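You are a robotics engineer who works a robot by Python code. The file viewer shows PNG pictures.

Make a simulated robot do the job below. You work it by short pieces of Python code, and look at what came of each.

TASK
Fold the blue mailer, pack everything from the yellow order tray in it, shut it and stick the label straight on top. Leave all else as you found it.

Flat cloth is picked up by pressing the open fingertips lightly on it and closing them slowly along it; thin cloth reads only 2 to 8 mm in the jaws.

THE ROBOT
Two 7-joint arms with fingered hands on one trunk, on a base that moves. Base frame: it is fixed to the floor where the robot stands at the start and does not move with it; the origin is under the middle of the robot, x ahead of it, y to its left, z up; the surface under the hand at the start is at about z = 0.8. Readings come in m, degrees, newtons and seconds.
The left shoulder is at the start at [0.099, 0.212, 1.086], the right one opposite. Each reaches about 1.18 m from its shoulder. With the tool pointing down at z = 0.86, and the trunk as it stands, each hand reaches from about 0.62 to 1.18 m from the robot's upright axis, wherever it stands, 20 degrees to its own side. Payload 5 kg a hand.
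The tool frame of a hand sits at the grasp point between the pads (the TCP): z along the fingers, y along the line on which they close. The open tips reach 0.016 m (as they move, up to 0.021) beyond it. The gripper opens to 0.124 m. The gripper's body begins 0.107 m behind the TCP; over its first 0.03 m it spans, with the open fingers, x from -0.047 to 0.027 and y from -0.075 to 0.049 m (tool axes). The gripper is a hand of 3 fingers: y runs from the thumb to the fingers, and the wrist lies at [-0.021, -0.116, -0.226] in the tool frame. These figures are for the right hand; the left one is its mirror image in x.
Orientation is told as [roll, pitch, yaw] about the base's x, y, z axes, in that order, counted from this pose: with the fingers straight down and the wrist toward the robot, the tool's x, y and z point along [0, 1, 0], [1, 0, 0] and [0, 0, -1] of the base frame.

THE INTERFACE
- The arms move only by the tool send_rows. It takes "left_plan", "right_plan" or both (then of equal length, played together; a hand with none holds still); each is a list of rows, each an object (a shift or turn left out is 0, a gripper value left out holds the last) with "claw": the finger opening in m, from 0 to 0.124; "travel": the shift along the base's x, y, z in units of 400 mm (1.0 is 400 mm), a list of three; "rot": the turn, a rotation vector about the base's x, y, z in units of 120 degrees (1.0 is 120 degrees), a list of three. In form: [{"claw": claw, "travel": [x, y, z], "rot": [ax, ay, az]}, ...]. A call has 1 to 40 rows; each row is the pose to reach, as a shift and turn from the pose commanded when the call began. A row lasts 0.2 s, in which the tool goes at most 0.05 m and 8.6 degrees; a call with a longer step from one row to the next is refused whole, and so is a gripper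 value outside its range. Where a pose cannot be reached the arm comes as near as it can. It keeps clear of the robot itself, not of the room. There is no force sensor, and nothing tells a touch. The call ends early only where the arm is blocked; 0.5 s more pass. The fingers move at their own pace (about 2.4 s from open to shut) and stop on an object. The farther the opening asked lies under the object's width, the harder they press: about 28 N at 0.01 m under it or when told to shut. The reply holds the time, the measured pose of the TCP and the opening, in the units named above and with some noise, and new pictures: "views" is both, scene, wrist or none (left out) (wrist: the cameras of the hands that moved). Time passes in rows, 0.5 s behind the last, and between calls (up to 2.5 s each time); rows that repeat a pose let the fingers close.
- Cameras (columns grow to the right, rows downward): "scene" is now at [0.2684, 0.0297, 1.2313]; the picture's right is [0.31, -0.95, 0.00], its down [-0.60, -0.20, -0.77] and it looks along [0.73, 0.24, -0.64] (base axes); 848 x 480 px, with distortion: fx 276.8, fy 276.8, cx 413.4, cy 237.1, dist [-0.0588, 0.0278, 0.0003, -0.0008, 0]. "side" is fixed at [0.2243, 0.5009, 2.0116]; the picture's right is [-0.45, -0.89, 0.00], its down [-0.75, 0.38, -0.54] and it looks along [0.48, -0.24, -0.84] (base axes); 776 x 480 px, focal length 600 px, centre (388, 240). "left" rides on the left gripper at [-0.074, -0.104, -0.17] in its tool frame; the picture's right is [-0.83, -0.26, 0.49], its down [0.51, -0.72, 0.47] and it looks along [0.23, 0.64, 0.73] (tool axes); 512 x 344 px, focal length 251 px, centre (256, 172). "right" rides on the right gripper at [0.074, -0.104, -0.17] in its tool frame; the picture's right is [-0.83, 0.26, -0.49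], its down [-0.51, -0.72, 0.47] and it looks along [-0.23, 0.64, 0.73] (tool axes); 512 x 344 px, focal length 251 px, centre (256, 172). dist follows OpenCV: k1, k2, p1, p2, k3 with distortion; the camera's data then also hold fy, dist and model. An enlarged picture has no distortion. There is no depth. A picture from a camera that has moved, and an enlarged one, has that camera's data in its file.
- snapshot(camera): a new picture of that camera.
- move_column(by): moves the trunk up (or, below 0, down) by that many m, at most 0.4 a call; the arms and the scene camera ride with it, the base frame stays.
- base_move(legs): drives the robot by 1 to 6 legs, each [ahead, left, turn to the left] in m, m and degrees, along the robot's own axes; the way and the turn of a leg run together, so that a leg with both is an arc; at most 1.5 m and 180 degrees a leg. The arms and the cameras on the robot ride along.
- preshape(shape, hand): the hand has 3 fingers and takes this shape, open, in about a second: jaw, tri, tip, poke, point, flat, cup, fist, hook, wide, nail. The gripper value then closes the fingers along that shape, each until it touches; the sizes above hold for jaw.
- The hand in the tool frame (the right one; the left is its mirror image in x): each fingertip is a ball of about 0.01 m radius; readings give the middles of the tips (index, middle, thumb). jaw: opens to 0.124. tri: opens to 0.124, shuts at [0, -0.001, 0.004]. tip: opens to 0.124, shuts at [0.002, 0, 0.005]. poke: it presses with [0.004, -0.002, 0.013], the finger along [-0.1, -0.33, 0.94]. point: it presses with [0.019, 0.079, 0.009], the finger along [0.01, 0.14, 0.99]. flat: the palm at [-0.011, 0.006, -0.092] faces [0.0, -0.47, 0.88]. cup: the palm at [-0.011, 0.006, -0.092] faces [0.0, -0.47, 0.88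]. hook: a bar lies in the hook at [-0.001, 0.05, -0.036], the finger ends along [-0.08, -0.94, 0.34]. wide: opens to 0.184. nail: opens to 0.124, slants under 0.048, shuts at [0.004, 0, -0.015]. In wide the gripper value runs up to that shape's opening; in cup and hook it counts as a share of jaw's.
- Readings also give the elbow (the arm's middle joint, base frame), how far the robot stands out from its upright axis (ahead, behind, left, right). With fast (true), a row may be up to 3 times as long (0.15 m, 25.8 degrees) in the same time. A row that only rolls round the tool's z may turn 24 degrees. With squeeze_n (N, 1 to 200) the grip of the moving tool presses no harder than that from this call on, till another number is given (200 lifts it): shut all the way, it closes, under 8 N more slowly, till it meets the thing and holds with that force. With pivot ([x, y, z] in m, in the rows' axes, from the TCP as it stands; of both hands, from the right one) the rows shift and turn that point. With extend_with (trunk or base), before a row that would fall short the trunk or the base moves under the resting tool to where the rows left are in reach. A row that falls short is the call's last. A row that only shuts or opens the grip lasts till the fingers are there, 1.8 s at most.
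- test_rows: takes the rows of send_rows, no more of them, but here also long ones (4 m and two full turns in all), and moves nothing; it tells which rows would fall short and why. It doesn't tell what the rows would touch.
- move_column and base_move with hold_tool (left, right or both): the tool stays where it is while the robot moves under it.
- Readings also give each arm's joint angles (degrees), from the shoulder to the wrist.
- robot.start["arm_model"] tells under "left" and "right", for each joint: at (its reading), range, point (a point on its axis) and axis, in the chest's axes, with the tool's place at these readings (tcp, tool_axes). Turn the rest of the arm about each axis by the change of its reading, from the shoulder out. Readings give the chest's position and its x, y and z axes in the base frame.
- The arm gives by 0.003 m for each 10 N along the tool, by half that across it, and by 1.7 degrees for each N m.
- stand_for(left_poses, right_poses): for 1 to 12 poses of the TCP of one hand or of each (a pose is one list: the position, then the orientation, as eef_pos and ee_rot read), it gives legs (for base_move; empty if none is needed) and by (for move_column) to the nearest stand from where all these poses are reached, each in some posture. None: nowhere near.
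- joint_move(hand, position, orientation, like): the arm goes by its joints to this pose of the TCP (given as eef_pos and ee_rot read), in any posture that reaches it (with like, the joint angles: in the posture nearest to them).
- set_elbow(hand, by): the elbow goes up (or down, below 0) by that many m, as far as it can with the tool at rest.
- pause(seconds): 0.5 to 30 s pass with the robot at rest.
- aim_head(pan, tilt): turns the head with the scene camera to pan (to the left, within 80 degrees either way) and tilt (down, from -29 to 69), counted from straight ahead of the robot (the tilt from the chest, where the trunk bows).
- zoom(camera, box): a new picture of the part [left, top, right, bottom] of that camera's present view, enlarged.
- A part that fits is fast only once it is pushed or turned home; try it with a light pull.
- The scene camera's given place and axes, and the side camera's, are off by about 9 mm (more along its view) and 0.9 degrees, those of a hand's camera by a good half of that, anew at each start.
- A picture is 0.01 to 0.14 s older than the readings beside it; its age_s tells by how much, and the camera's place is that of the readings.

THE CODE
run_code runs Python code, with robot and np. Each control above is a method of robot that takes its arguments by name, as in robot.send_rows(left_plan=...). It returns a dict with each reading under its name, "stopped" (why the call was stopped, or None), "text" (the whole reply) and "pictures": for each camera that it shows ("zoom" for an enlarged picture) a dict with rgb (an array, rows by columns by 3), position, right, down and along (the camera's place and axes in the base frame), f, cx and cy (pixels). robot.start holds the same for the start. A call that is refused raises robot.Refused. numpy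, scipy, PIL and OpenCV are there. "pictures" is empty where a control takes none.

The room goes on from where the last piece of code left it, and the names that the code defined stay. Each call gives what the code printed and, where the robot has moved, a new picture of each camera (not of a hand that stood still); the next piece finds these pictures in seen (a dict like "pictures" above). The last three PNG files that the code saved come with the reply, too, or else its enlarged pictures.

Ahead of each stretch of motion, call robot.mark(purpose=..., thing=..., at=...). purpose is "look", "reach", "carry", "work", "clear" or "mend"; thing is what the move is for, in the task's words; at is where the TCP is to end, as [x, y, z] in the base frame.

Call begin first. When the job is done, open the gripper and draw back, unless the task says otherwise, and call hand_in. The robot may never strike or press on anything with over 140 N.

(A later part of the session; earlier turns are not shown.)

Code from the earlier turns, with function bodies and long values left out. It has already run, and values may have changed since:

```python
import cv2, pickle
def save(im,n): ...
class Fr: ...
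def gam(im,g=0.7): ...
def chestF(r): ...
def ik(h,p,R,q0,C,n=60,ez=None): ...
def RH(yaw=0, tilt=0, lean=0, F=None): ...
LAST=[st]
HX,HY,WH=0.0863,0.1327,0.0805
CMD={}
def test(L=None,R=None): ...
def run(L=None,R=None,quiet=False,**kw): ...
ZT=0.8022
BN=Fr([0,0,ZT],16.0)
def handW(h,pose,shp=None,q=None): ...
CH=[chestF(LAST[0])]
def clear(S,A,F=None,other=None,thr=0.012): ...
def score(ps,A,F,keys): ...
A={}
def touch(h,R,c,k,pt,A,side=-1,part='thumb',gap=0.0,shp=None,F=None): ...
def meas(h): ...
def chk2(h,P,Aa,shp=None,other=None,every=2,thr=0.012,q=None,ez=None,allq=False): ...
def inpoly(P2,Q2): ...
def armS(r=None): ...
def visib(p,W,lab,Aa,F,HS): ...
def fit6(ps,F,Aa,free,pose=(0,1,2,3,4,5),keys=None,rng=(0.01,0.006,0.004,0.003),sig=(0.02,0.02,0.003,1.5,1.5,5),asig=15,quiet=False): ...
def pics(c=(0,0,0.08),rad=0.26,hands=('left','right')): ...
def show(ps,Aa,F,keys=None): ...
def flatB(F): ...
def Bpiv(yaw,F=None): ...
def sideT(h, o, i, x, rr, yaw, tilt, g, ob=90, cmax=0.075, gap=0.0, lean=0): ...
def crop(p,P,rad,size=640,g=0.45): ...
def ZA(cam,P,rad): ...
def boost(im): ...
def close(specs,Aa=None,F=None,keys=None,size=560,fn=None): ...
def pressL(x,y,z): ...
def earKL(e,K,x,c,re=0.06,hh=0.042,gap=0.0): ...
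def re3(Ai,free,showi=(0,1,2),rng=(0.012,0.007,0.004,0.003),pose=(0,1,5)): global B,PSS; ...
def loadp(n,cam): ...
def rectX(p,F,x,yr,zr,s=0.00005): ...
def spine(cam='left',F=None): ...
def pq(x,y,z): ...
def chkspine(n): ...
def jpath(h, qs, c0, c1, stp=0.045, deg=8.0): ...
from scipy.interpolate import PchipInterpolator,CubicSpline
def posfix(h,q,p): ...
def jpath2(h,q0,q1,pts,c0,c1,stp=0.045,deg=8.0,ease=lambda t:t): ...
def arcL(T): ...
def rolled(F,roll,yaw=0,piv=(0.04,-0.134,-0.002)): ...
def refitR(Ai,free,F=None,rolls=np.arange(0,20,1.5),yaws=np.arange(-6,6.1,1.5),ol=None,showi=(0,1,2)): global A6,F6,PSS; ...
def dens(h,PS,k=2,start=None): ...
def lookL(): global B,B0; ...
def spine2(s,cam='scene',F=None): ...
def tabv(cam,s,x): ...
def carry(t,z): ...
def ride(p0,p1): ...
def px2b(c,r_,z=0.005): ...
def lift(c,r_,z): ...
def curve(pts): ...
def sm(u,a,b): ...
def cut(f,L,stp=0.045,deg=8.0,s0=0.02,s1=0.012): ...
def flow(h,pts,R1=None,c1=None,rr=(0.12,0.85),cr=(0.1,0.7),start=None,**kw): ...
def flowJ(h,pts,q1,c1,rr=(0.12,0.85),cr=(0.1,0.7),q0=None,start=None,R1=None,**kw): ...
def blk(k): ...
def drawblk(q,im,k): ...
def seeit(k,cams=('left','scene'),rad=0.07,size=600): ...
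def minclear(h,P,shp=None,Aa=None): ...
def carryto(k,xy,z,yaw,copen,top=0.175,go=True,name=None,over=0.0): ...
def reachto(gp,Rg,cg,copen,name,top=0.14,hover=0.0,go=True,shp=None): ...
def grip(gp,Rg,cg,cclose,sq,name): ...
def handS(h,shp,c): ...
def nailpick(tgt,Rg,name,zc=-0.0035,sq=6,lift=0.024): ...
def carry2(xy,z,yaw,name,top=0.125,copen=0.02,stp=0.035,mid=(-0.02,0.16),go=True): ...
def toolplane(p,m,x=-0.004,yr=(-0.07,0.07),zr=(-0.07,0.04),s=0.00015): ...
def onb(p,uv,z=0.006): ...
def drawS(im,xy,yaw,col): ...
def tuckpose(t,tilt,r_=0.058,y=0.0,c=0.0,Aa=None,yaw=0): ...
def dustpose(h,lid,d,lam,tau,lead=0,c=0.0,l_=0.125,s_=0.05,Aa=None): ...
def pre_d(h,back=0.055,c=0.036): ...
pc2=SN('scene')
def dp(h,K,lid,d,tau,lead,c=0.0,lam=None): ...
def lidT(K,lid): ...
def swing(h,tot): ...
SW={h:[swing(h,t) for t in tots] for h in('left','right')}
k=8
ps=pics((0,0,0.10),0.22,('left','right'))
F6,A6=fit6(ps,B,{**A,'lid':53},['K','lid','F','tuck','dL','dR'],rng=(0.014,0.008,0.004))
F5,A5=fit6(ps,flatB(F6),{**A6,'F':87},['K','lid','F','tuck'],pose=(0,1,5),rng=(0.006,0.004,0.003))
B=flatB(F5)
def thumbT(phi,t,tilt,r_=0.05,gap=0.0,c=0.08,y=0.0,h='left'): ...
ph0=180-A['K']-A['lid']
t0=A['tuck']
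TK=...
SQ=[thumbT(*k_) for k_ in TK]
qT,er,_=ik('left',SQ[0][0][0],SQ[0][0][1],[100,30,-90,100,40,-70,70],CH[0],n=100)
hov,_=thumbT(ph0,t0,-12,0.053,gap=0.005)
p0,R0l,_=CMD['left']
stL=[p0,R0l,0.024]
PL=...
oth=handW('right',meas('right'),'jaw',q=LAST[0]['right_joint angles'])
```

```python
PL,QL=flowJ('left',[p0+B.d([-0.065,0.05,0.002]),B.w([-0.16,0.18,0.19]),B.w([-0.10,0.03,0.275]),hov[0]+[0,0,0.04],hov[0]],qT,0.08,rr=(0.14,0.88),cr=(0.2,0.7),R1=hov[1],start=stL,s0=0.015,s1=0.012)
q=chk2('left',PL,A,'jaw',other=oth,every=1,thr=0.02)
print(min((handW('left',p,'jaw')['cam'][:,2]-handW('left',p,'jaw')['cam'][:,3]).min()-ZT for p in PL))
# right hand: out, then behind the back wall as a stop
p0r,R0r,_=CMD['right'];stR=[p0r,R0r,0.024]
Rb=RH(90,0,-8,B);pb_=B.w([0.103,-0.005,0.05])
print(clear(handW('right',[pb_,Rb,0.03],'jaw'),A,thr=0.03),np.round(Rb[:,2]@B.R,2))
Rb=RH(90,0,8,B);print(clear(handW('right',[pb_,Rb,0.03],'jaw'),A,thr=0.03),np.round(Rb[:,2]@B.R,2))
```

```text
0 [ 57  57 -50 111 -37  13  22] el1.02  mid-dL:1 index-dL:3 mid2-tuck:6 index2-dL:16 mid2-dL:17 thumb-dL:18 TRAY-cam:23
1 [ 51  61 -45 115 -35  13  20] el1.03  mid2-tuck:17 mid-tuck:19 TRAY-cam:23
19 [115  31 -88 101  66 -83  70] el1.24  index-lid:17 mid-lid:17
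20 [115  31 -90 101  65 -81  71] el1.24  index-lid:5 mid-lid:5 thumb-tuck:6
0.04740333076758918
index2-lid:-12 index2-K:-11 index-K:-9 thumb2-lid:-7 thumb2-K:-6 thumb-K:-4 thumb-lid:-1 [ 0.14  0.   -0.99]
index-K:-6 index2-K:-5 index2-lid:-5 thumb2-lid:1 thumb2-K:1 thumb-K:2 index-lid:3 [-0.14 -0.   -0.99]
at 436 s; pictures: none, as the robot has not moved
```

```python
PL,QL=flowJ('left',[p0+B.d([-0.075,0.032,0.0]),B.w([-0.165,0.175,0.185]),B.w([-0.10,0.03,0.275]),hov[0]+[0,0,0.04],hov[0]],qT,0.08,rr=(0.14,0.88),cr=(0.2,0.7),R1=hov[1],start=stL,s0=0.015,s1=0.012)
q=chk2('left',PL,A,'jaw',other=oth,every=1,thr=0.02)
Rb=RH(84,0,14,B);gb=touch('right',Rb,0.06,'K',(HX+0.05,0.0),A,side=-1,part='index+thumb',gap=0.0015,shp='jaw')
gb[0]=gb[0]+B.d([0,-B.l(gb[0])[1],0]);print(np.round(B.l(gb[0]),3),clear(handW('right',gb,'jaw'),A,thr=0.02))
qb,er,_=ik('right',gb[0],gb[1],[120,30,-110,70,-45,70,90],CH[0],n=100);print(np.round(qb),er)
PR,QR=flowJ('right',[p0r+B.d([-0.075,-0.032,0.0]),B.w([-0.10,-0.27,0.17]),B.w([0.12,-0.24,0.17]),gb[0]+B.d([0.035,-0.03,0.085]),gb[0]+B.d([0.02,0,0.02]),gb[0]],qb,0.06,rr=(0.12,0.72),R1=gb[1],start=stR,s0=0.015,s1=0.008)
othL=handW('left',hov,'jaw',q=qT)
q=chk2('right',PR,A,'jaw',other=othL,every=1,thr=0.02);print(len(PR))
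print([np.round(BN.l(handW('right',p,'jaw')['cam'][-1,:3]),2).tolist() for p in PR[::3]])
```

```text
0 [ 57  57 -51 111 -38  12  22] el1.02  mid2-tuck:6 mid-dL:7 index-dL:8 thumb-dL:13 TRAY-cam:25
1 [ 51  61 -47 116 -36  11  20] el1.03  mid-tuck:16 mid2-tuck:16 TRAY-cam:24
2 [ 52  66 -49 121 -33   6  27] el1.06  mid-tuck:20
19 [115  31 -88 101  66 -83  70] el1.24  index-lid:17 mid-lid:17
20 [115  31 -90 101  65 -81  71] el1.24  index-lid:5 mid-lid:5 thumb-tuck:6
[ 0.108 -0.     0.05 ] index-K:3 thumb-K:3 thumb2-K:5 thumb2-lid:5 thumb-lid:6 index2-K:6 index2-lid:7
[105.   6. -91.  25. -52.  76. 111.] 8.497160187448609e-14
0 [ 55  56 -50 112 -42  10  26] el1.01  mid-dR:5 mid2-tuck:6 index-dR:8 thumb-dR:13 mid2-dR:19 index2-dR:19
1 [ 48  60 -43 116 -40  11  24] el1.01  mid2-tuck:18 mid-tuck:20
16 [110   0 -86   5 -56  89 104] el1.20 IKERR 0.003 
17 [108   5 -85  19 -57  82 111] el1.18 IKERR 0.007 
18 [106   0 -85  11 -58  82 107] el1.17 IKERR 0.002 index-lid:18 index-K:18 thumb-K:18 thumb-lid:18
19 [104   4 -85  20 -58  79 110] el1.15  index-K:9 thumb-K:9 thumb-lid:11 thumb2-lid:11 thumb2-K:11 index-lid:12 index2-lid:12
20 [104   6 -85  25 -59  77 112] el1.15  index-K:3 thumb-K:3 thumb2-K:5 thumb2-lid:5 thumb-lid:6 index2-K:6 index2-lid:7
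21
[[0.59, -0.25, 0.07], [0.55, -0.37, 0.13], [0.66, -0.41, 0.2], [0.76, -0.39, 0.26], [0.84, -0.31, 0.32], [0.89, -0.18, 0.34], [0.88, -0.09, 0.27]]
at 436 s; pictures: none, as the robot has not moved
```

```python
for yw,ln,c_,tl in((84,10,0.06,0),(80,10,0.03,0),(80,8,0.03,-10),(75,12,0.02,0),(70,14,0.01,0),(84,8,0.06,-8)):
    Rb=RH(yw,tl,ln,B);gb=touch('right',Rb,c_,'K',(HX+0.052,0.0),A,side=-1,part='index+thumb+index2+thumb2',gap=0.0005,shp='jaw');gb[0]=gb[0]+B.d([0,-B.l(gb[0])[1]-0.005,0])
    qb,er,_=ik('right',gb[0]+B.d([0.015,0,0.02]),gb[1],[120,30,-110,70,-45,70,90],CH[0],n=100)
    print(yw,ln,c_,tl,np.round(B.l(gb[0]),3),np.round(qb),round(er,4),clear(handW('right',gb,'jaw'),A,thr=0.012))
```

```text
84 10 0.06 0 [ 0.109 -0.005  0.053] [107.   8. -91.  29. -53.  73. 112.] 0.0 index-K:4 thumb-K:4 thumb2-K:4 thumb2-lid:4 thumb-lid:4 index2-lid:6 index2-K:6
80 10 0.03 0 [ 0.111 -0.005  0.053] [107.  11. -92.  33. -54.  69. 117.] 0.0 thumb2-lid:5 thumb-K:5 thumb2-K:5 thumb-lid:5 index-K:6 index2-K:9 index2-lid:9
80 8 0.03 -10 [ 0.112 -0.005  0.057] [109.   8. -94.  32. -63.  72. 122.] 0.0 thumb-lid:5 thumb-K:5 thumb2-lid:6 thumb2-K:6 index-K:7 index2-K:10 index2-lid:10
75 12 0.02 0 [ 0.11  -0.005  0.052] [107.  12. -94.  36. -52.  67. 122.] 0.0 thumb2-lid:3 thumb-K:4 thumb2-K:4 thumb-lid:4 index-K:6 index2-K:10 index2-lid:11
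70 14 0.01 0 [ 0.109 -0.005  0.052] [108.  14. -96.  38. -51.  64. 128.] 0.0 thumb2-lid:3 thumb-K:3 thumb2-K:3 thumb-lid:3 index-K:5 index2-K:11
84 8 0.06 -8 [ 0.111 -0.005  0.058] [108.   7. -93.  29. -61.  74. 117.] 0.0 thumb-lid:5 thumb-K:5 index-K:6 thumb2-lid:6 thumb2-K:6 index2-lid:8 index2-K:8
at 436 s; pictures: none, as the robot has not moved
```

```python
robot.mark(purpose='clear',thing='left dust flap of the mailer',at=[float(v) for v in PL[1][0]]);run(L=[stL],quiet=True)
robot.mark(purpose='reach',thing='tuck flap of the mailer',at=[float(v) for v in hov[0]])
r=run(L=PL)
ps=pics((0,0,0.10),0.22,('left','right'))
F6,A6=fit6(ps,B,A,['K','lid','F','tuck','dL','dR'],pose=(0,1,5),rng=(0.012,0.008,0.004));show(ps,A6,F6)
```

```text
t 442.2
  left box [-38.7   0.1 187. ] err [ 2.1  0.1 -1.1] 0.1deg w 0.0767 q [101.  29. -72. 100.  56. -92.  64.] el [0.36 0.55 1.15]
     tips [[9.1, -10.0, 171.3], [8.5, 16.5, 171.8], [-88.0, -0.5, 194.9]] tool [[-10.1, 50.1, 5.3], [16.4, 49.4, 5.0], [-0.6, -49.8, 2.6]]
  right box [ -38.9 -114.8  118.5] err [-2.   1.1 -1.1] 0.1deg w 0.0024 q [ 58.  54. -52. 110. -43.  10.  26.] el [ 0.4  -0.47  1.01]
     tips [[-39.1, -106.1, 109.9], [-32.3, -108.1, 134.0], [-33.1, -125.2, 114.0]] tool [[9.3, 6.6, 4.6], [-15.9, 7.5, 4.7], [1.5, -12.2, 3.0]]
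n [478, 222, 239, 487] bench [0.8013 0.0241 0.    ] yaw 15.5 pitch 0.0 roll 0.0 K=86.2(0.3) lid=52.8(0.4) F=86.0(0.3) tuck=52.8(0.5) dL=84.9(0.8) dR=90.6(1.2)
v107.png
at 442 s; pictures: scene, left, side
```

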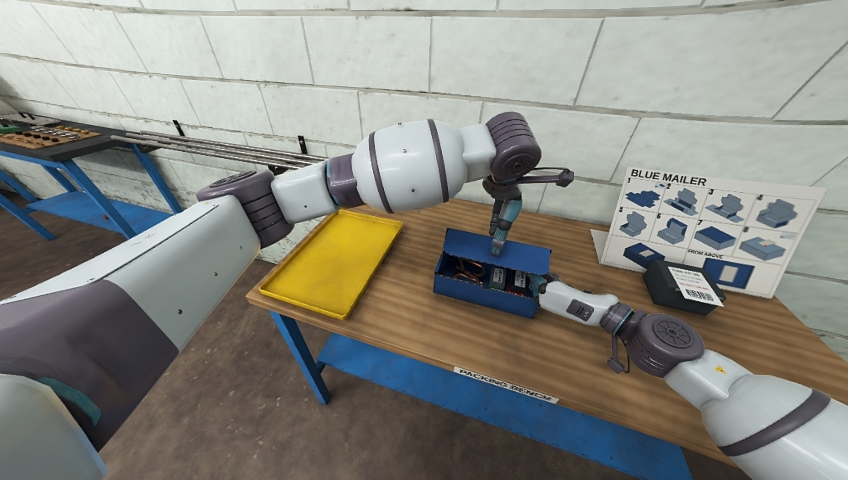

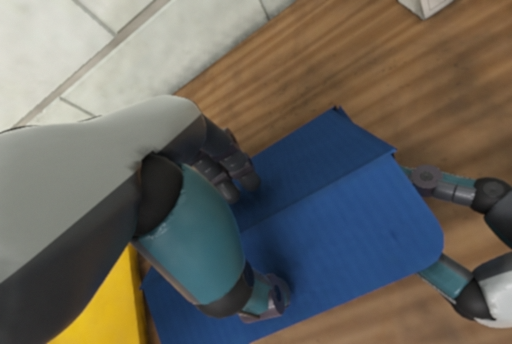

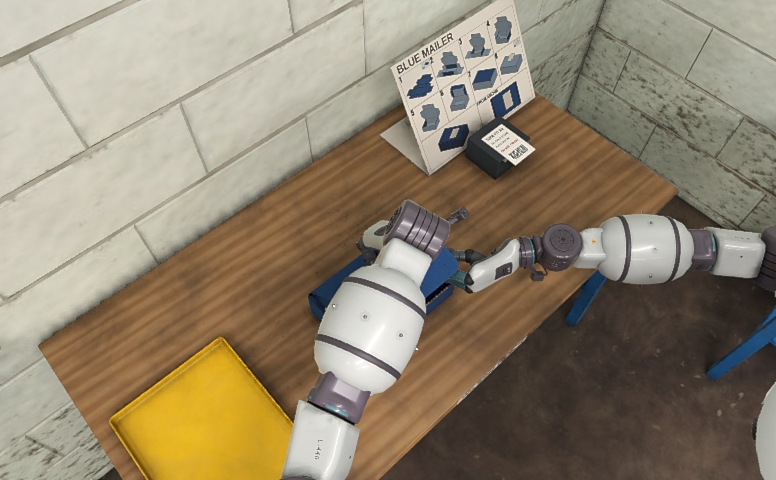

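```python
B=Fr(BN.w([0.8005,0.024,0]),15.45);A.update(K=85.6,lid=53.4,F=86.7,tuck=52.8,dL=89,dR=89);CH[0]=chestF(LAST[0])
Rb=RH(80,0,10,B);gb=[B.w([0.1105,-0.005,0.053]),Rb,0.03]
qb,er,_=ik('right',gb[0],gb[1],[120,30,-110,70,-45,70,90],CH[0],n=100)
p0r,R0r,_=CMD['right'];stR=[p0r,R0r,0.024]
PR,QR=flowJ('right',[p0r+B.d([-0.075,-0.032,0.0]),B.w([-0.10,-0.27,0.16]),B.w([0.11,-0.24,0.15]),gb[0]+B.d([0.03,-0.06,0.06]),gb[0]+B.d([0.016,-0.005,0.012]),gb[0]],qb,0.03,rr=(0.12,0.72),R1=gb[1],start=stR,s0=0.015,s1=0.008)
othL=handW('left',meas('left'),'jaw',q=LAST[0]['left_joint angles'])
q=chk2('right',PR,A,'jaw',other=othL,every=1,thr=0.015);print(len(PR));test(R=PR)
close([('scene',(-0.02,0.12,0.09),0.06),('right',(0,0.1,0.09),0.08)],None,B,size=560,fn=lambda x:boost(gam(x,0.6)))
```

```text
0 [ 55  56 -50 112 -42  10  25] el1.01  mid-dR:6 mid2-tuck:6 index-dR:8 thumb-dR:13
18 [104  12 -86  35 -60  70 118] el1.15  thumb-lid:12 thumb2-lid:12 thumb-K:12 thumb2-K:12 index-K:12 index-lid:15 index2-lid:15
19 [103  13 -86  38 -61  68 119] el1.15  thumb2-lid:5 thumb-K:5 thumb2-K:5 thumb-lid:5 index-K:6 index2-K:9 index2-lid:9
20
20 every row is in reach
right fingertips at the last pose, as now bent (base frame): [[0.859, 0.274, 0.852], [0.883, 0.278, 0.848], [0.869, 0.257, 0.853]]
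v108.png
at 442 s; pictures: scene, side, v108.png
```

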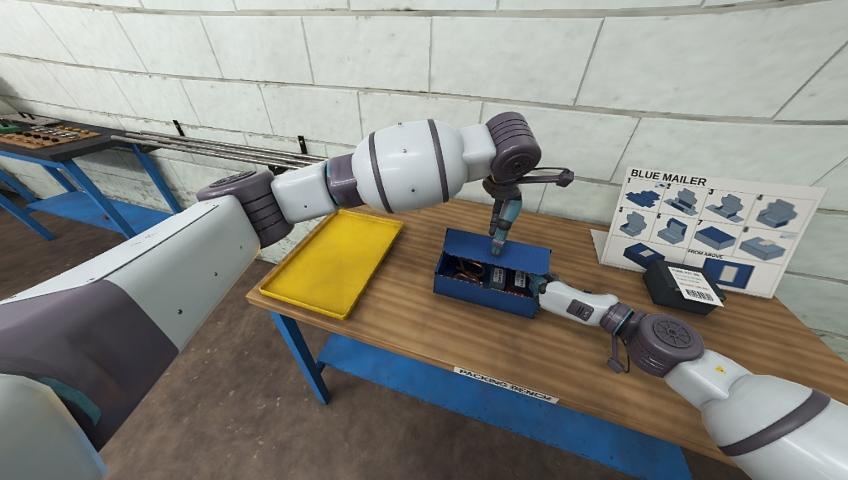

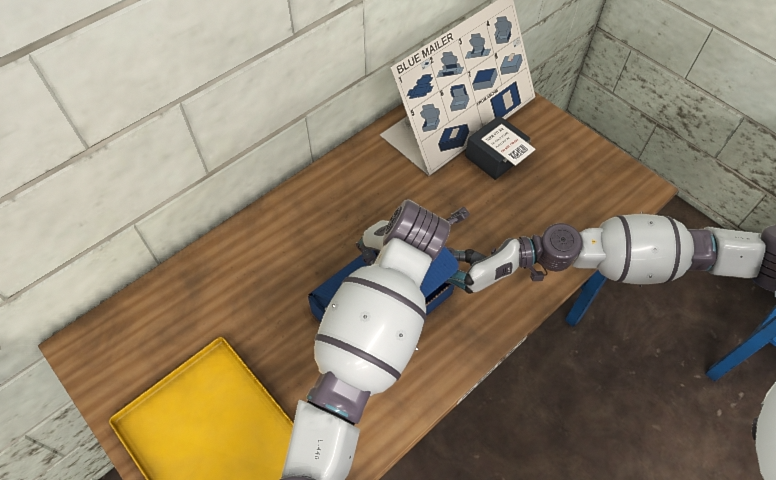

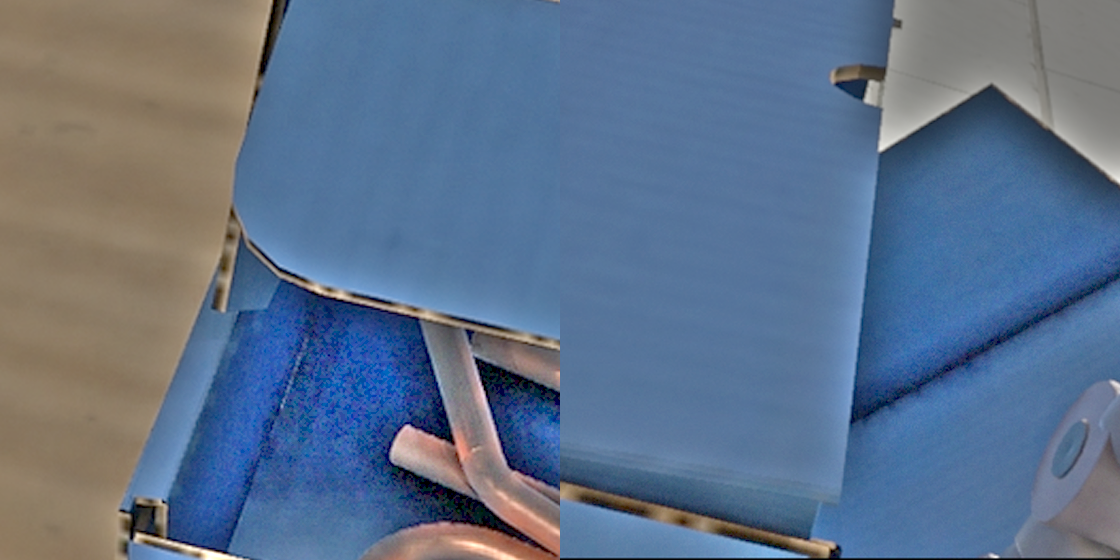

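```python
robot.mark(purpose='clear',thing='right dust flap of the mailer',at=[float(v) for v in PR[1][0]]);run(R=[stR],quiet=True)
robot.mark(purpose='reach',thing='back wall of the mailer: steady it',at=[float(v) for v in gb[0]])
r=run(R=PR)
ps=pics((0,0,0.10),0.22,('left','right'))
F6,A6=fit6(ps,B,A,['K','lid','F','tuck'],pose=(0,1,5),rng=(0.012,0.008,0.004));show(ps,A6,F6)
```

```text
t 448.4
  left box [-39.6  -0.1 187. ] err [ 2.2  0.5 -1.1] 0.1deg w 0.0778 q [102.  29. -73. 100.  56. -91.  65.] el [0.36 0.55 1.15]
     tips [[8.3, -10.3, 171.4], [8.6, 14.7, 171.7], [-90.3, 0.7, 195.3]] tool [[-10.1, 50.1, 5.3], [14.9, 50.3, 4.9], [0.6, -51.3, 2.4]]
  right box [109.6  -1.9  52.7] err [-0.9  3.1 -0.3] 0.2deg w 0.0292 q [102.  13. -82.  39. -66.  69. 121.] el [ 0.59 -0.1   1.14]
     tips [[105.1, 23.0, 49.9], [128.4, 19.9, 45.4], [104.3, -26.4, 48.5]] tool [[8.2, 23.7, 4.2], [-15.7, 24.8, 4.6], [0.1, -25.1, 4.3]]
n [689, 266, 222, 121] bench [0.7997 0.0245 0.    ] yaw 15.6 pitch 0.0 roll 0.0 K=84.3(0.3) lid=52.6(0.4) F=87.1(0.3) tuck=56.2(0.6)
v109.png
at 448 s; pictures: scene, right, side
```

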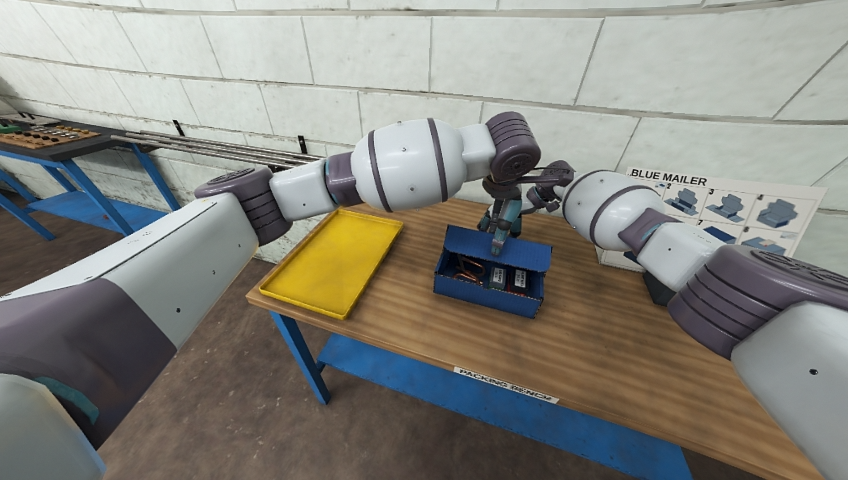

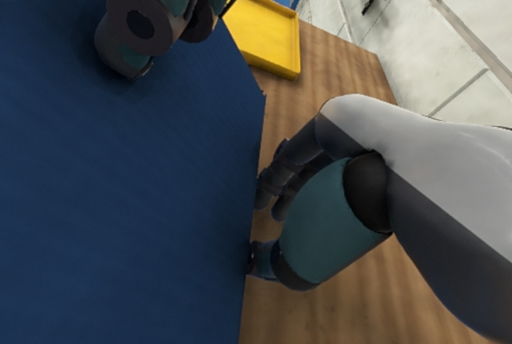

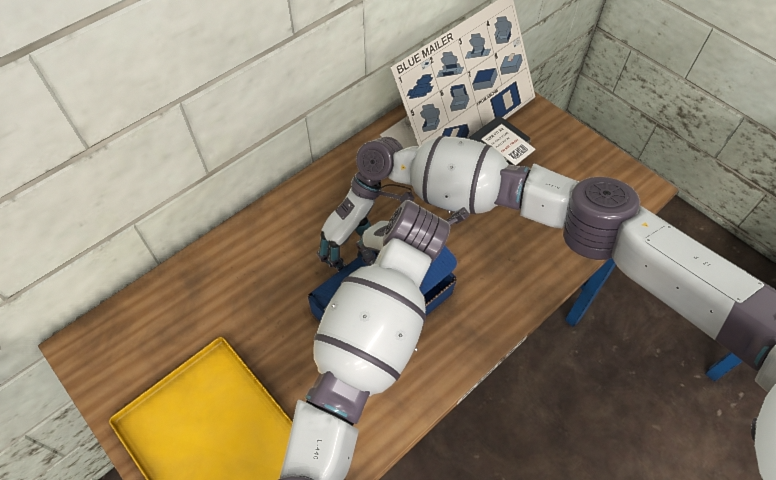

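```python
B=Fr(BN.w([0.8005,0.0243,0]),15.5);A.update(K=85.2)
TK=np.array([(42.5,56,-12,0.053),(42,63,-8,0.053),(40.5,73,-2,0.052),(38,83,5,0.051),(35,93,12,0.05),(31,102,17,0.049)])
fK=PchipInterpolator(np.arange(len(TK)),TK)
SQ=[thumbT(*fK(u)) for u in np.linspace(0,5,13)[1:]]
oth=handW('right',meas('right'),'jaw',q=LAST[0]['right_joint angles'])
q=chk2('left',[p for p,a in SQ],[a for p,a in SQ],'jaw',other=oth,every=3,thr=0.008)
robot.mark(purpose='work',thing='tuck flap of the mailer: fold it under',at=[float(v) for v in SQ[-1][0][0]])
r=run(L=[p for p,a in SQ])
def fitlid(ph,t):
    global F6,A6,ps
    ps=pics((0,0,0.08),0.2,('left','right'))
    best=max((score([ps[0],ps[1],ps[2]],{**A,'lid':180-p_-A['K'],'tuck':t_},B,['tuck','lid']),p_,t_) for p_ in ph for t_ in t);print(best)
    F6,A6=fit6(ps,B,{**A,'lid':180-best[1]-A['K'],'tuck':best[2]},['K','lid','F','tuck'],pose=(0,1,5),rng=(0.008,0.005,0.003));show(ps[:3],A6,F6);print('phi',180-A6['K']-A6['lid'])
fitlid(np.arange(14,40,2),np.arange(66,112,3))
```

```text
0 [105  30 -79 101  57 -87  67] el1.18  thumb-tuck:1 index-lid:3 mid-lid:3
3 [110  32 -87 105  53 -81  74] el1.21  thumb-tuck:1 mid-lid:4 index-lid:4
6 [109  34 -90 110  42 -79  80] el1.20  thumb-tuck:1
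9 [105  35 -90 113  29 -79  84] el1.17  thumb-tuck:1
11 [102  35 -89 114  22 -80  85] el1.15  thumb-tuck:1
t 451.3
  left box [-32.6  -2.  142. ] err [-0.6 -2.   0.3] 0.4deg w 0.0796 q [ 94.  34. -80. 114.  20. -82.  78.] el [0.32 0.58 1.1 ]
     tips [[16.9, -12.2, 151.3], [17.0, 12.8, 151.8], [-82.2, -1.6, 124.7]] tool [[-10.1, 50.1, 5.3], [14.9, 50.3, 4.9], [0.2, -52.5, 2.3]]
  right box [108.1  -3.3  52.6] err [-2.4  2.1 -0.4] 0.2deg w 0.0292 q [102.  13. -82.  39. -65.  69. 121.] el [ 0.59 -0.1   1.14]
     tips [[103.6, 21.6, 49.8], [126.9, 18.5, 45.3], [102.8, -27.9, 48.4]] tool [[8.2, 23.7, 4.2], [-15.7, 24.8, 4.6], [0.1, -25.1, 4.3]]
(np.float64(279.34280117854763), np.int64(32), np.int64(99))
n [366, 606, 328, 114] bench [0.8007 0.0246 0.    ] yaw 15.6 pitch 0.0 roll 0.0 K=84.1(0.3) lid=64.2(0.4) F=86.9(0.3) tuck=98.2(0.4)
v110.png
phi 31.666180665695734
at 451 s; pictures: scene, left, side
```

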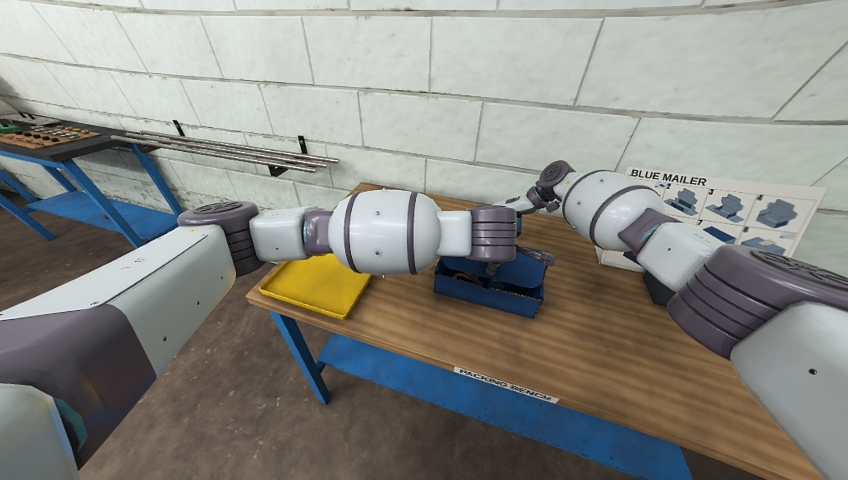

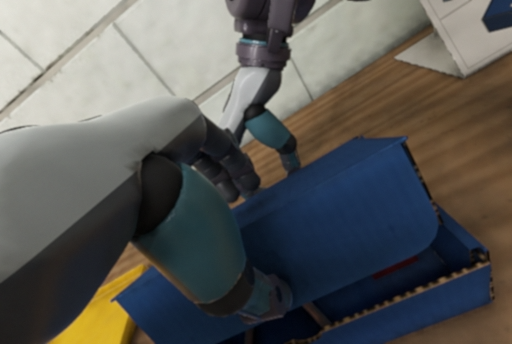

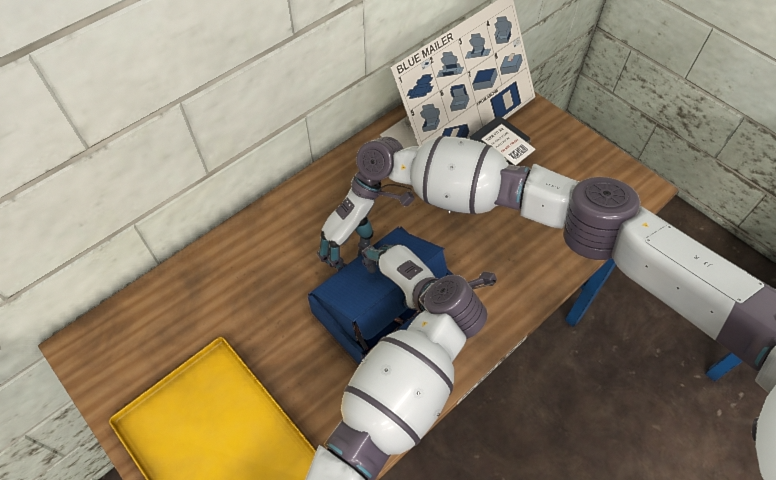

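```python
SQ=[thumbT(*k_) for k_ in((30,104,17,0.049),(28,104.5,16.5,0.049),(26,104.5,16,0.048),(24,104,15.5,0.048),(22,103.5,15,0.047))]
q=chk2('left',[p for p,a in SQ],[a for p,a in SQ],'jaw',other=oth,every=1,thr=0.012)
robot.mark(purpose='work',thing='tuck flap of the mailer: tuck it in',at=[float(v) for v in SQ[-1][0][0]])
r=run(L=[p for p,a in SQ])
fitlid(np.arange(10,34,2),np.arange(80,112,3))
close([('left',(-0.085,-0.09,0.08),0.05),('scene',(-0.085,0.09,0.08),0.05),('side',(-0.085,0.11,0.08),0.05)],None,B,size=560,fn=lambda x:boost(gam(x,0.6)))
```

```text
0 [ 94  34 -81 114  19 -82  79] el1.10  thumb-tuck:1 thumb2-tuck:9
1 [ 94  34 -81 114  20 -81  79] el1.10  thumb-tuck:1 thumb2-tuck:8 index-lid:10 mid-lid:10
2 [ 94  34 -82 113  20 -81  79] el1.10  thumb-tuck:1 thumb2-tuck:7 mid-lid:7 index-lid:7 thumb2-lid:10
3 [ 94  34 -82 113  20 -81  79] el1.10  thumb-tuck:1 mid-lid:4 index-lid:4 thumb2-tuck:6 thumb2-lid:9 thumb-F:9
4 [ 94  34 -82 113  20 -81  79] el1.10  thumb-tuck:1 mid-lid:2 index-lid:2 thumb-F:4 thumb2-tuck:5 thumb2-lid:7
t 452.8
  left box [-34.4   0.2 114.8] err [0.3 0.2 0.6] 0.6deg w 0.0826 q [ 93.  34. -82. 113.  20. -81.  79.] el [0.31 0.58 1.09]
     tips [[15.3, -10.0, 123.0], [16.5, 16.2, 125.3], [-83.5, -1.1, 96.8]] tool [[-10.1, 50.1, 5.3], [16.1, 51.8, 3.6], [-1.4, -52.1, 4.2]]
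  right box [108.   -3.5  52.6] err [-2.5  1.9 -0.4] 0.1deg w 0.0292 q [102.  13. -82.  39. -65.  70. 121.] el [ 0.59 -0.1   1.14]
     tips [[103.5, 21.4, 49.8], [126.8, 18.3, 45.3], [102.8, -28.1, 48.4]] tool [[8.2, 23.7, 4.2], [-15.7, 24.8, 4.6], [0.1, -25.1, 4.3]]
(np.float64(230.3637966119618), np.int64(24), np.int64(89))
n [312, 608, 339, 114] bench [0.8015 0.0245 0.    ] yaw 15.4 pitch 0.0 roll 0.0 K=83.5(0.3) lid=72.4(0.3) F=87.0(0.3) tuck=87.3(0.5)
v111.png
phi 24.17245862955616
v112.png
at 453 s; pictures: scene, left, side, v112.png
```

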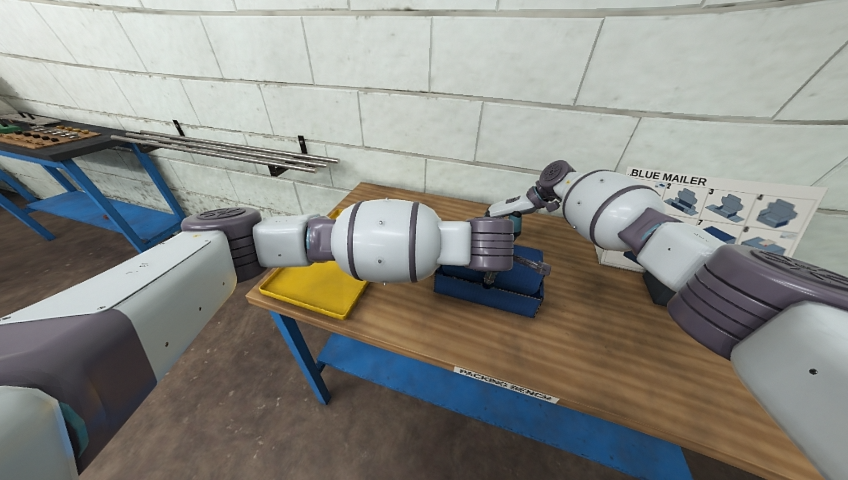

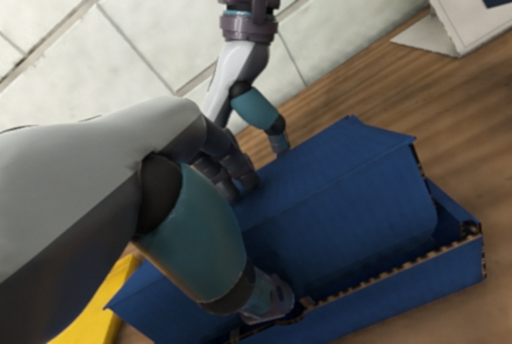

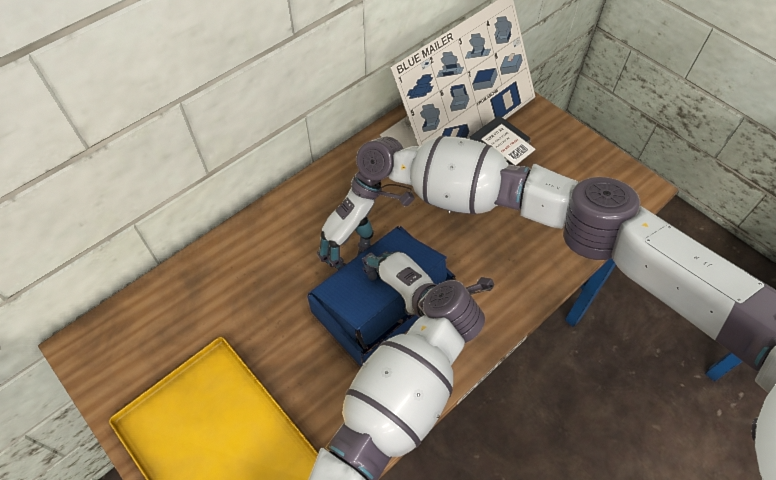

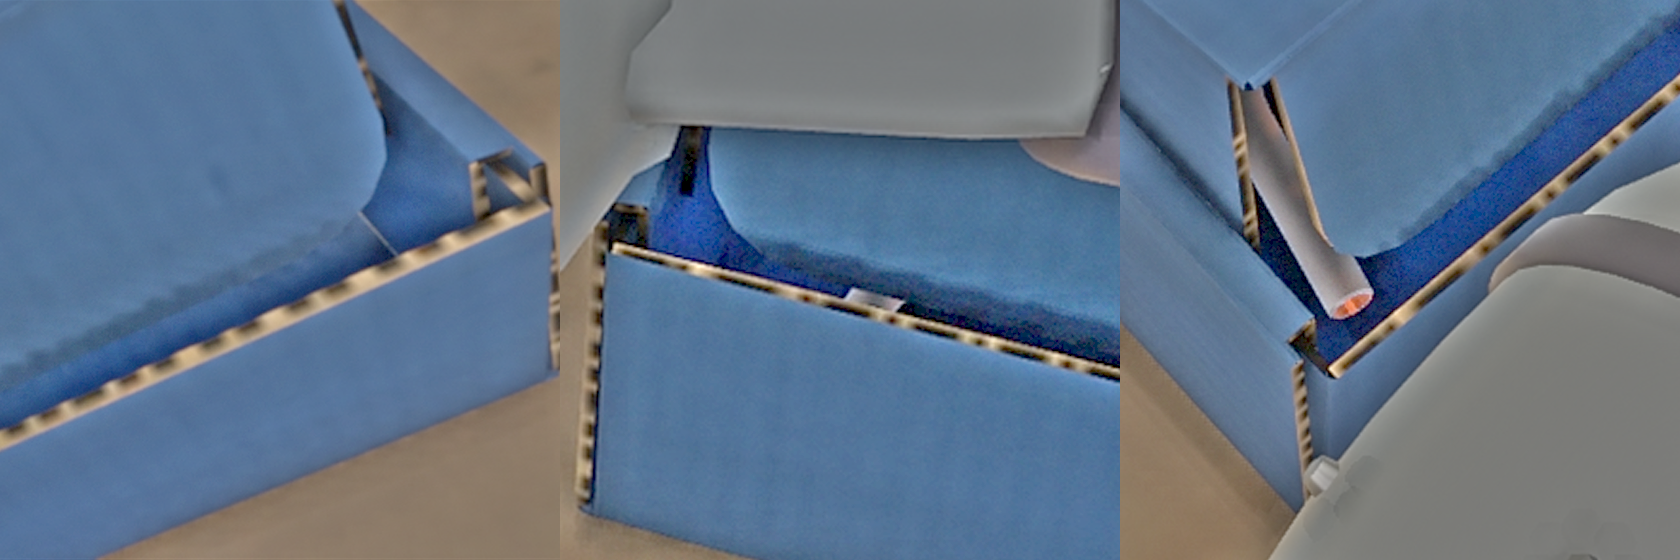

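View /workdir/runs/start0/v112.png

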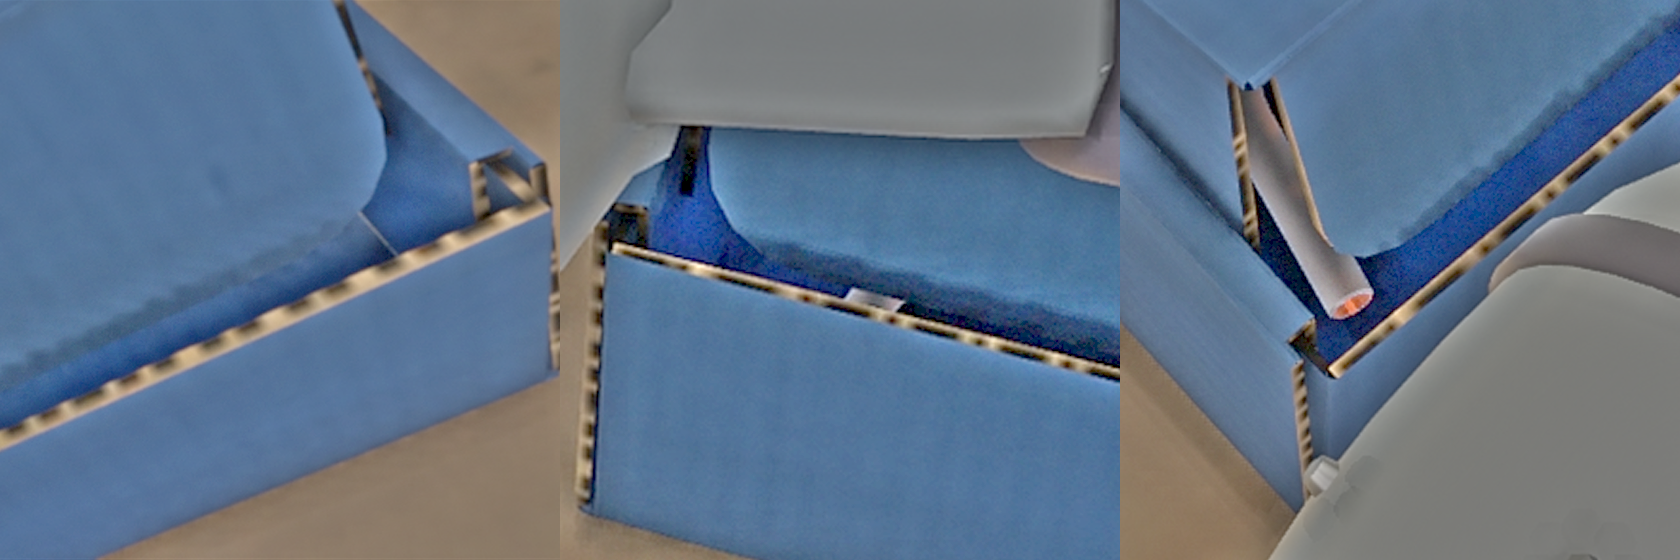

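```python
B=Fr(BN.w([0.801,0.0245,0]),15.5);A.update(K=84.3,F=87)
def fingL(phi,l,tilt,t=92,c=0.08,gap=0.0):
    Aa={**A,'lid':180-phi-A['K'],'tuck':t}
    p=touch('left',RH(0,tilt,0,B),c,'lid',(0.1663+l,-0.008),Aa,side=-1,part='index+mid',gap=gap,shp='jaw');return p,Aa
SQ=[fingL(*k_) for k_ in((21,0.083,12.5,103),(18.5,0.085,10,102),(16,0.092,8.5,97),(13,0.101,7.5,92),(10,0.11,8,90),(7,0.117,9,88),(4,0.122,11,86),(1.5,0.125,13,85),(-0.8,0.126,14,85))]
print(np.round(B.l(CMD['left'][0])*1000))
for p,a in SQ: print(np.round(B.l(p[0])*1000),np.round(B.l(handW('left',p,'jaw')['thumb'][0,:3])*1000),clear(handW('left',p,'jaw'),a,thr=0.01))
```

```text
[-35.  -0. 114.]
[-29.   1. 112.] [-77.   0.  97.] thumb-tuck:-3 thumb2-tuck:-0 thumb2-lid:0 mid-lid:1 index-lid:1 thumb-F:6 thumb-lid:9
[-33.   0. 112.] [-81.   1.  99.] index-lid:1 mid-lid:1 thumb2-lid:1 thumb-tuck:1 thumb2-tuck:2 thumb-lid:4 thumb-F:6
[-41.   0. 112.] [-90.   0. 100.] index-lid:1 mid-lid:1 thumb-tuck:7 thumb-lid:8 thumb2-lid:8 thumb2-tuck:9 thumb-F:9
[-52.   1. 110.] [-101.    1.   99.] mid-lid:1 index-lid:1
[-62.   1. 106.] [-111.    1.   95.] mid-lid:1 index-lid:1
[-71.   0. 100.] [-119.    0.   89.] index-lid:1 mid-lid:1
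[-77.   0.  93.] [-125.    0.   80.] mid-lid:1 index-lid:1
[-80.   1.  86.] [-128.    0.   71.] mid-lid:1 index-lid:1
[-82.   0.  80.] [-129.    0.   64.] mid-lid:1 index-lid:1
at 453 s; pictures: none, as the robot has not moved
```

```python
SQ=[fingL(*k_) for k_ in((21,0.088,12.5,100),(18.5,0.088,10,100),(16,0.093,8.5,97),(13,0.101,7.5,92),(10,0.11,8,90),(7,0.117,9,88),(4,0.122,11,86),(1.5,0.125,13,85),(-0.8,0.126,14,85))]
robot.mark(purpose='work',thing='lid of the mailer: press it shut',at=[float(v) for v in SQ[-1][0][0]])
r=run(L=[p for p,a in SQ])
fitlid(np.arange(-3,12,1.5),[85])
close([('left',(-0.085,-0.10,0.08),0.05),('scene',(-0.085,0.09,0.07),0.06),('side',(-0.06,0.11,0.08),0.06),('right',(0.06,-0.12,0.08),0.06)],None,B,size=520,fn=lambda x:boost(gam(x,0.6)))
```

```text
t 455.1
  left box [-79.8   0.5  81.7] err [1.7 0.  1.2] 0.7deg w 0.0816 q [ 90.  35. -84. 117.  16. -83.  83.] el [0.3  0.58 1.08]
     tips [[-31.3, -8.2, 89.4], [-28.4, 15.9, 90.1], [-128.1, 0.1, 64.4]] tool [[-8.9, 48.8, 4.8], [15.1, 51.9, 4.8], [-0.1, -51.1, 4.6]]
  right box [107.9  -3.5  52.5] err [-2.1  2.1 -0.5] 0.2deg w 0.0288 q [102.  13. -82.  39. -65.  69. 121.] el [ 0.59 -0.11  1.14]
     tips [[103.4, 21.4, 49.7], [126.7, 18.3, 45.2], [103.4, -28.2, 48.8]] tool [[8.2, 23.7, 4.2], [-15.7, 24.8, 4.6], [-0.6, -25.1, 3.7]]
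(np.float64(193.56130679707383), np.float64(-1.5), 85)
n [229, 676, 350, 210] bench [0.799  0.0263 0.    ] yaw 16.7 pitch 0.0 roll 0.0 K=84.3(0.7) lid=95.3(0.7) F=81.0(0.3) tuck=89.6(0.7)
v113.png
phi 0.3770247725928755
v114.png
at 455 s; pictures: scene, left, side
```

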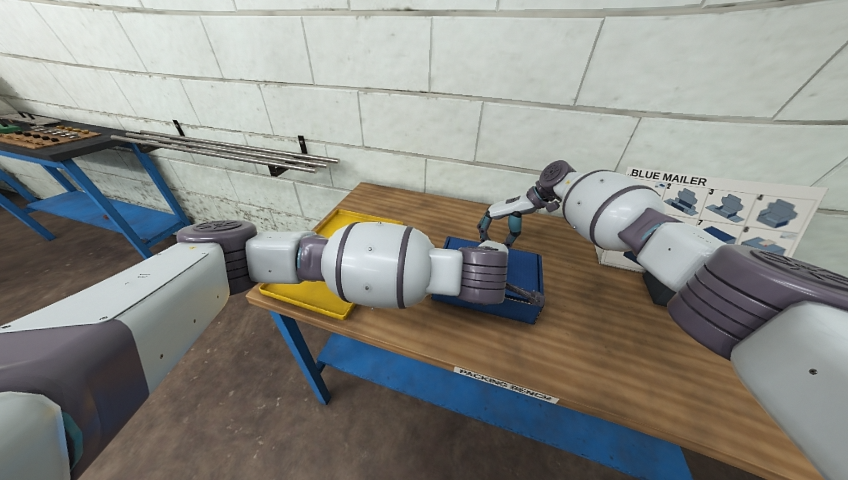

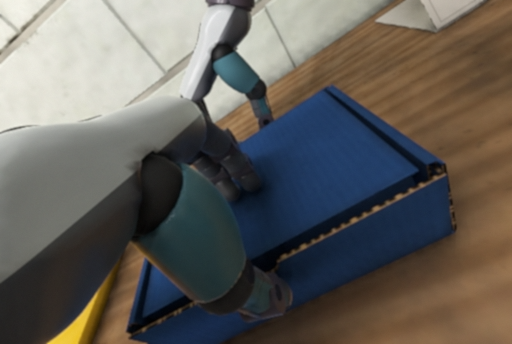

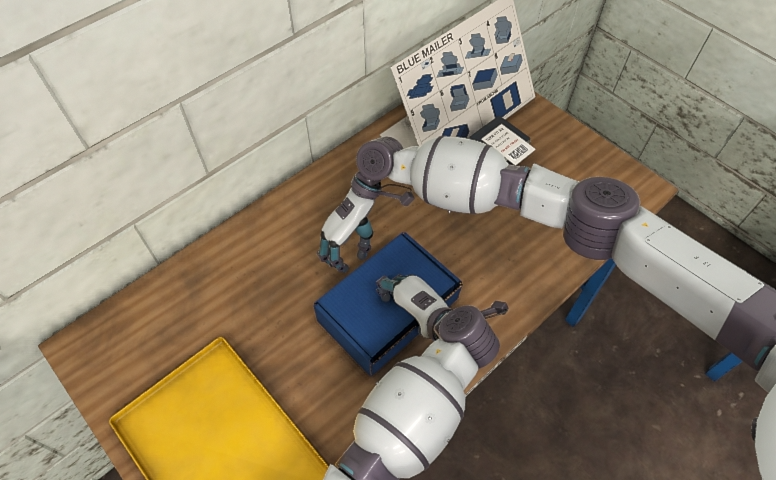

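View /workdir/runs/start0/v114.png

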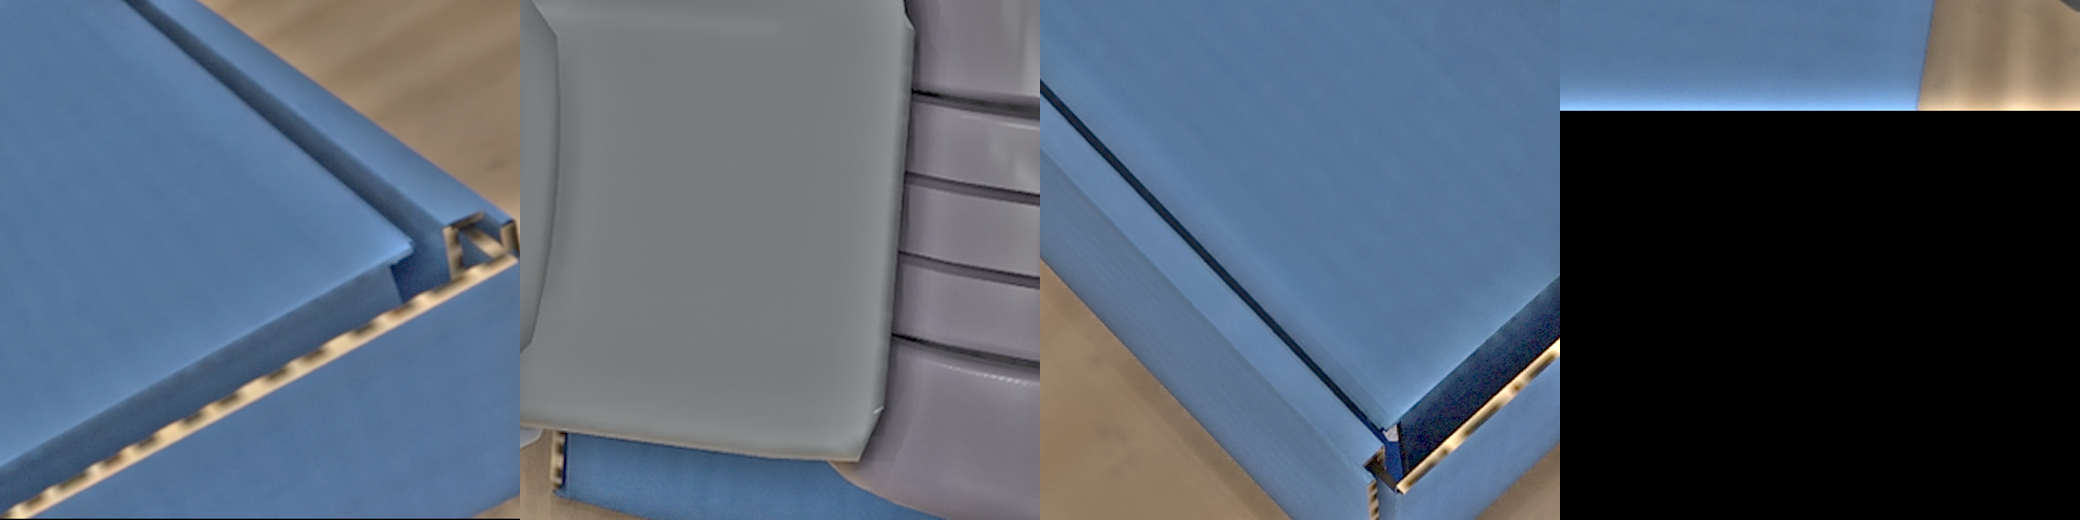

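```python
A.update(K=84.5,lid=96.5,F=86.8,tuck=84,dL=89,dR=89)
def refitC(cams=('left','right'),dx=np.arange(-0.03,0.0101,0.004),dy=(-0.004,0,0.004),dyaw=(-2,0,2),free=['K','lid','F']):
    global B,F6,A6,ps
    ps=pics((0,0,0.05),0.19,cams);ks=['F','lid','oL','oR','sL','sR']
    best=max((score(ps[:3],A,Fr(B.w([a,b,0]),B.yaw+c),ks),a,b,c) for a in dx for b in dy for c in dyaw);print(best)
    F6,A6=fit6(ps,Fr(B.w([best[1],best[2],0]),B.yaw+best[3]),A,free,pose=(0,1,5),keys=ks+['K','base'],rng=(0.005,0.004,0.003));B=flatB(F6);A.update(A6);show(ps[:3],A6,F6);print('phi',180-A['K']-A['lid'])
refitC()
pl1=ZA('side',BN.w([0.93,-0.49,0.05]),0.11);pl2=ZA('side',BN.w([1.06,-0.52,0.12]),0.25)
save(np.hstack([pl1['rgb'],pl2['rgb']]),'c17.png')
```

```text
(np.float64(875.115214195827), np.float64(-0.022), 0, 2)
n [273, 647, 398, 197] bench [0.7795 0.0258 0.    ] yaw 17.1 pitch 0.0 roll 0.0 K=84.6(0.2) lid=97.2(0.4) F=87.4(0.2)
v115.png
phi -1.7614230397467026
at 455 s; pictures: c17.png
```

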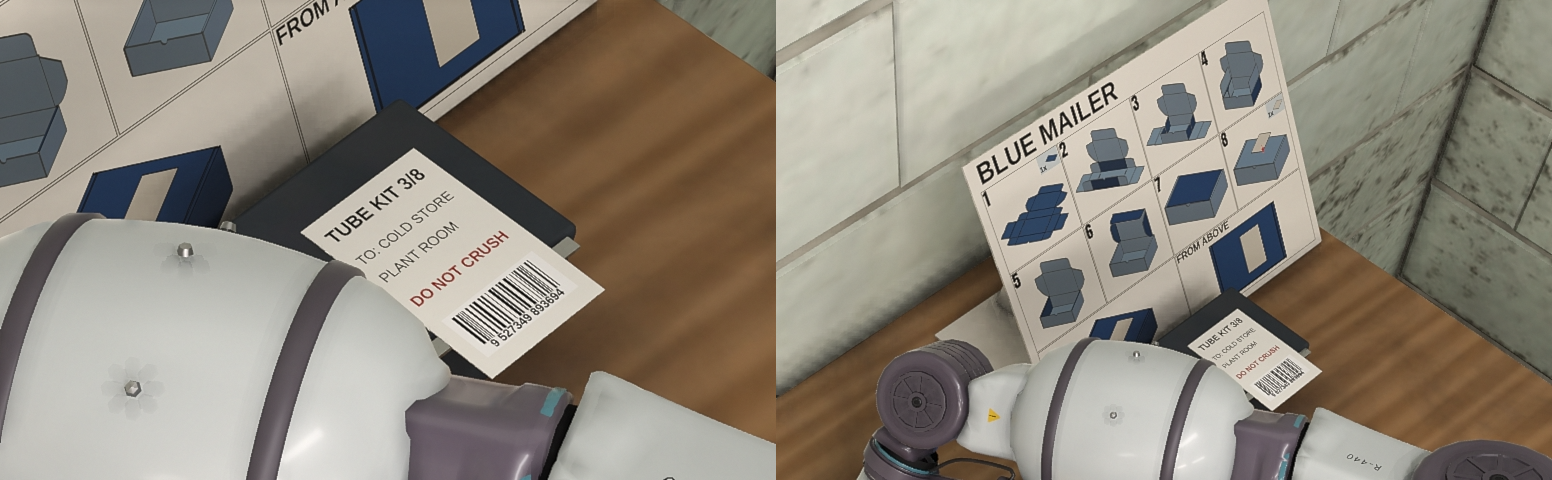

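View /workdir/runs/start0/c17.png

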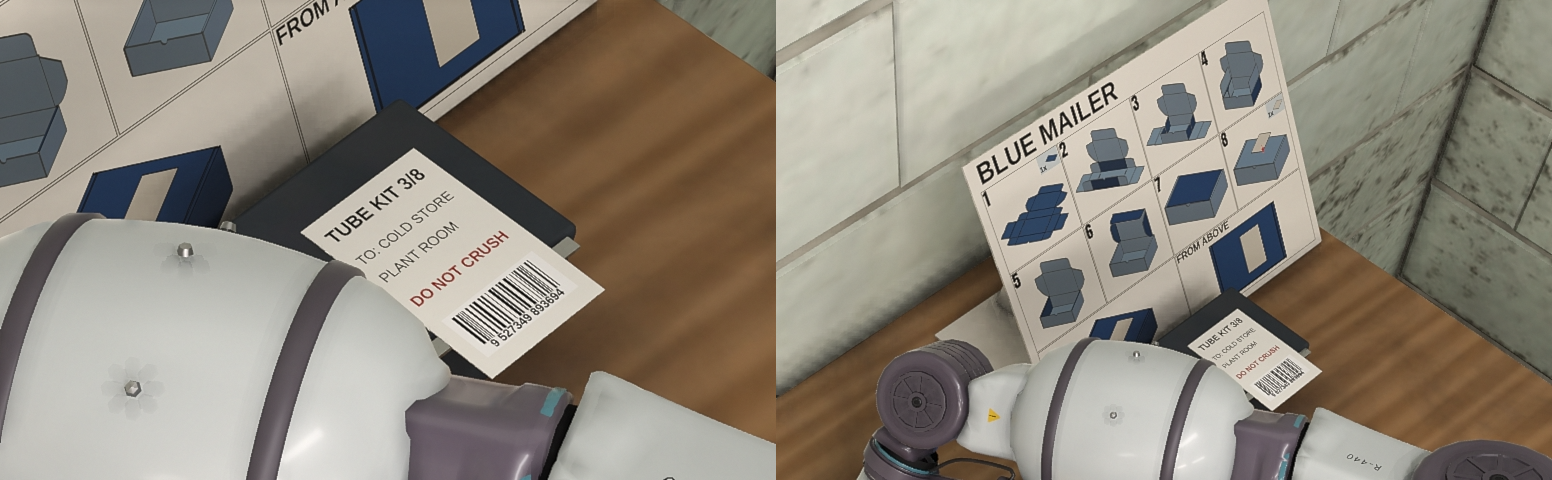

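```python
cr=pc2['rgb'][250:325,640:740];save(cv2.resize(cr,None,fx=9,fy=9,interpolation=cv2.INTER_CUBIC),'c18.png')
```

```text
at 455 s; pictures: c18.png
```

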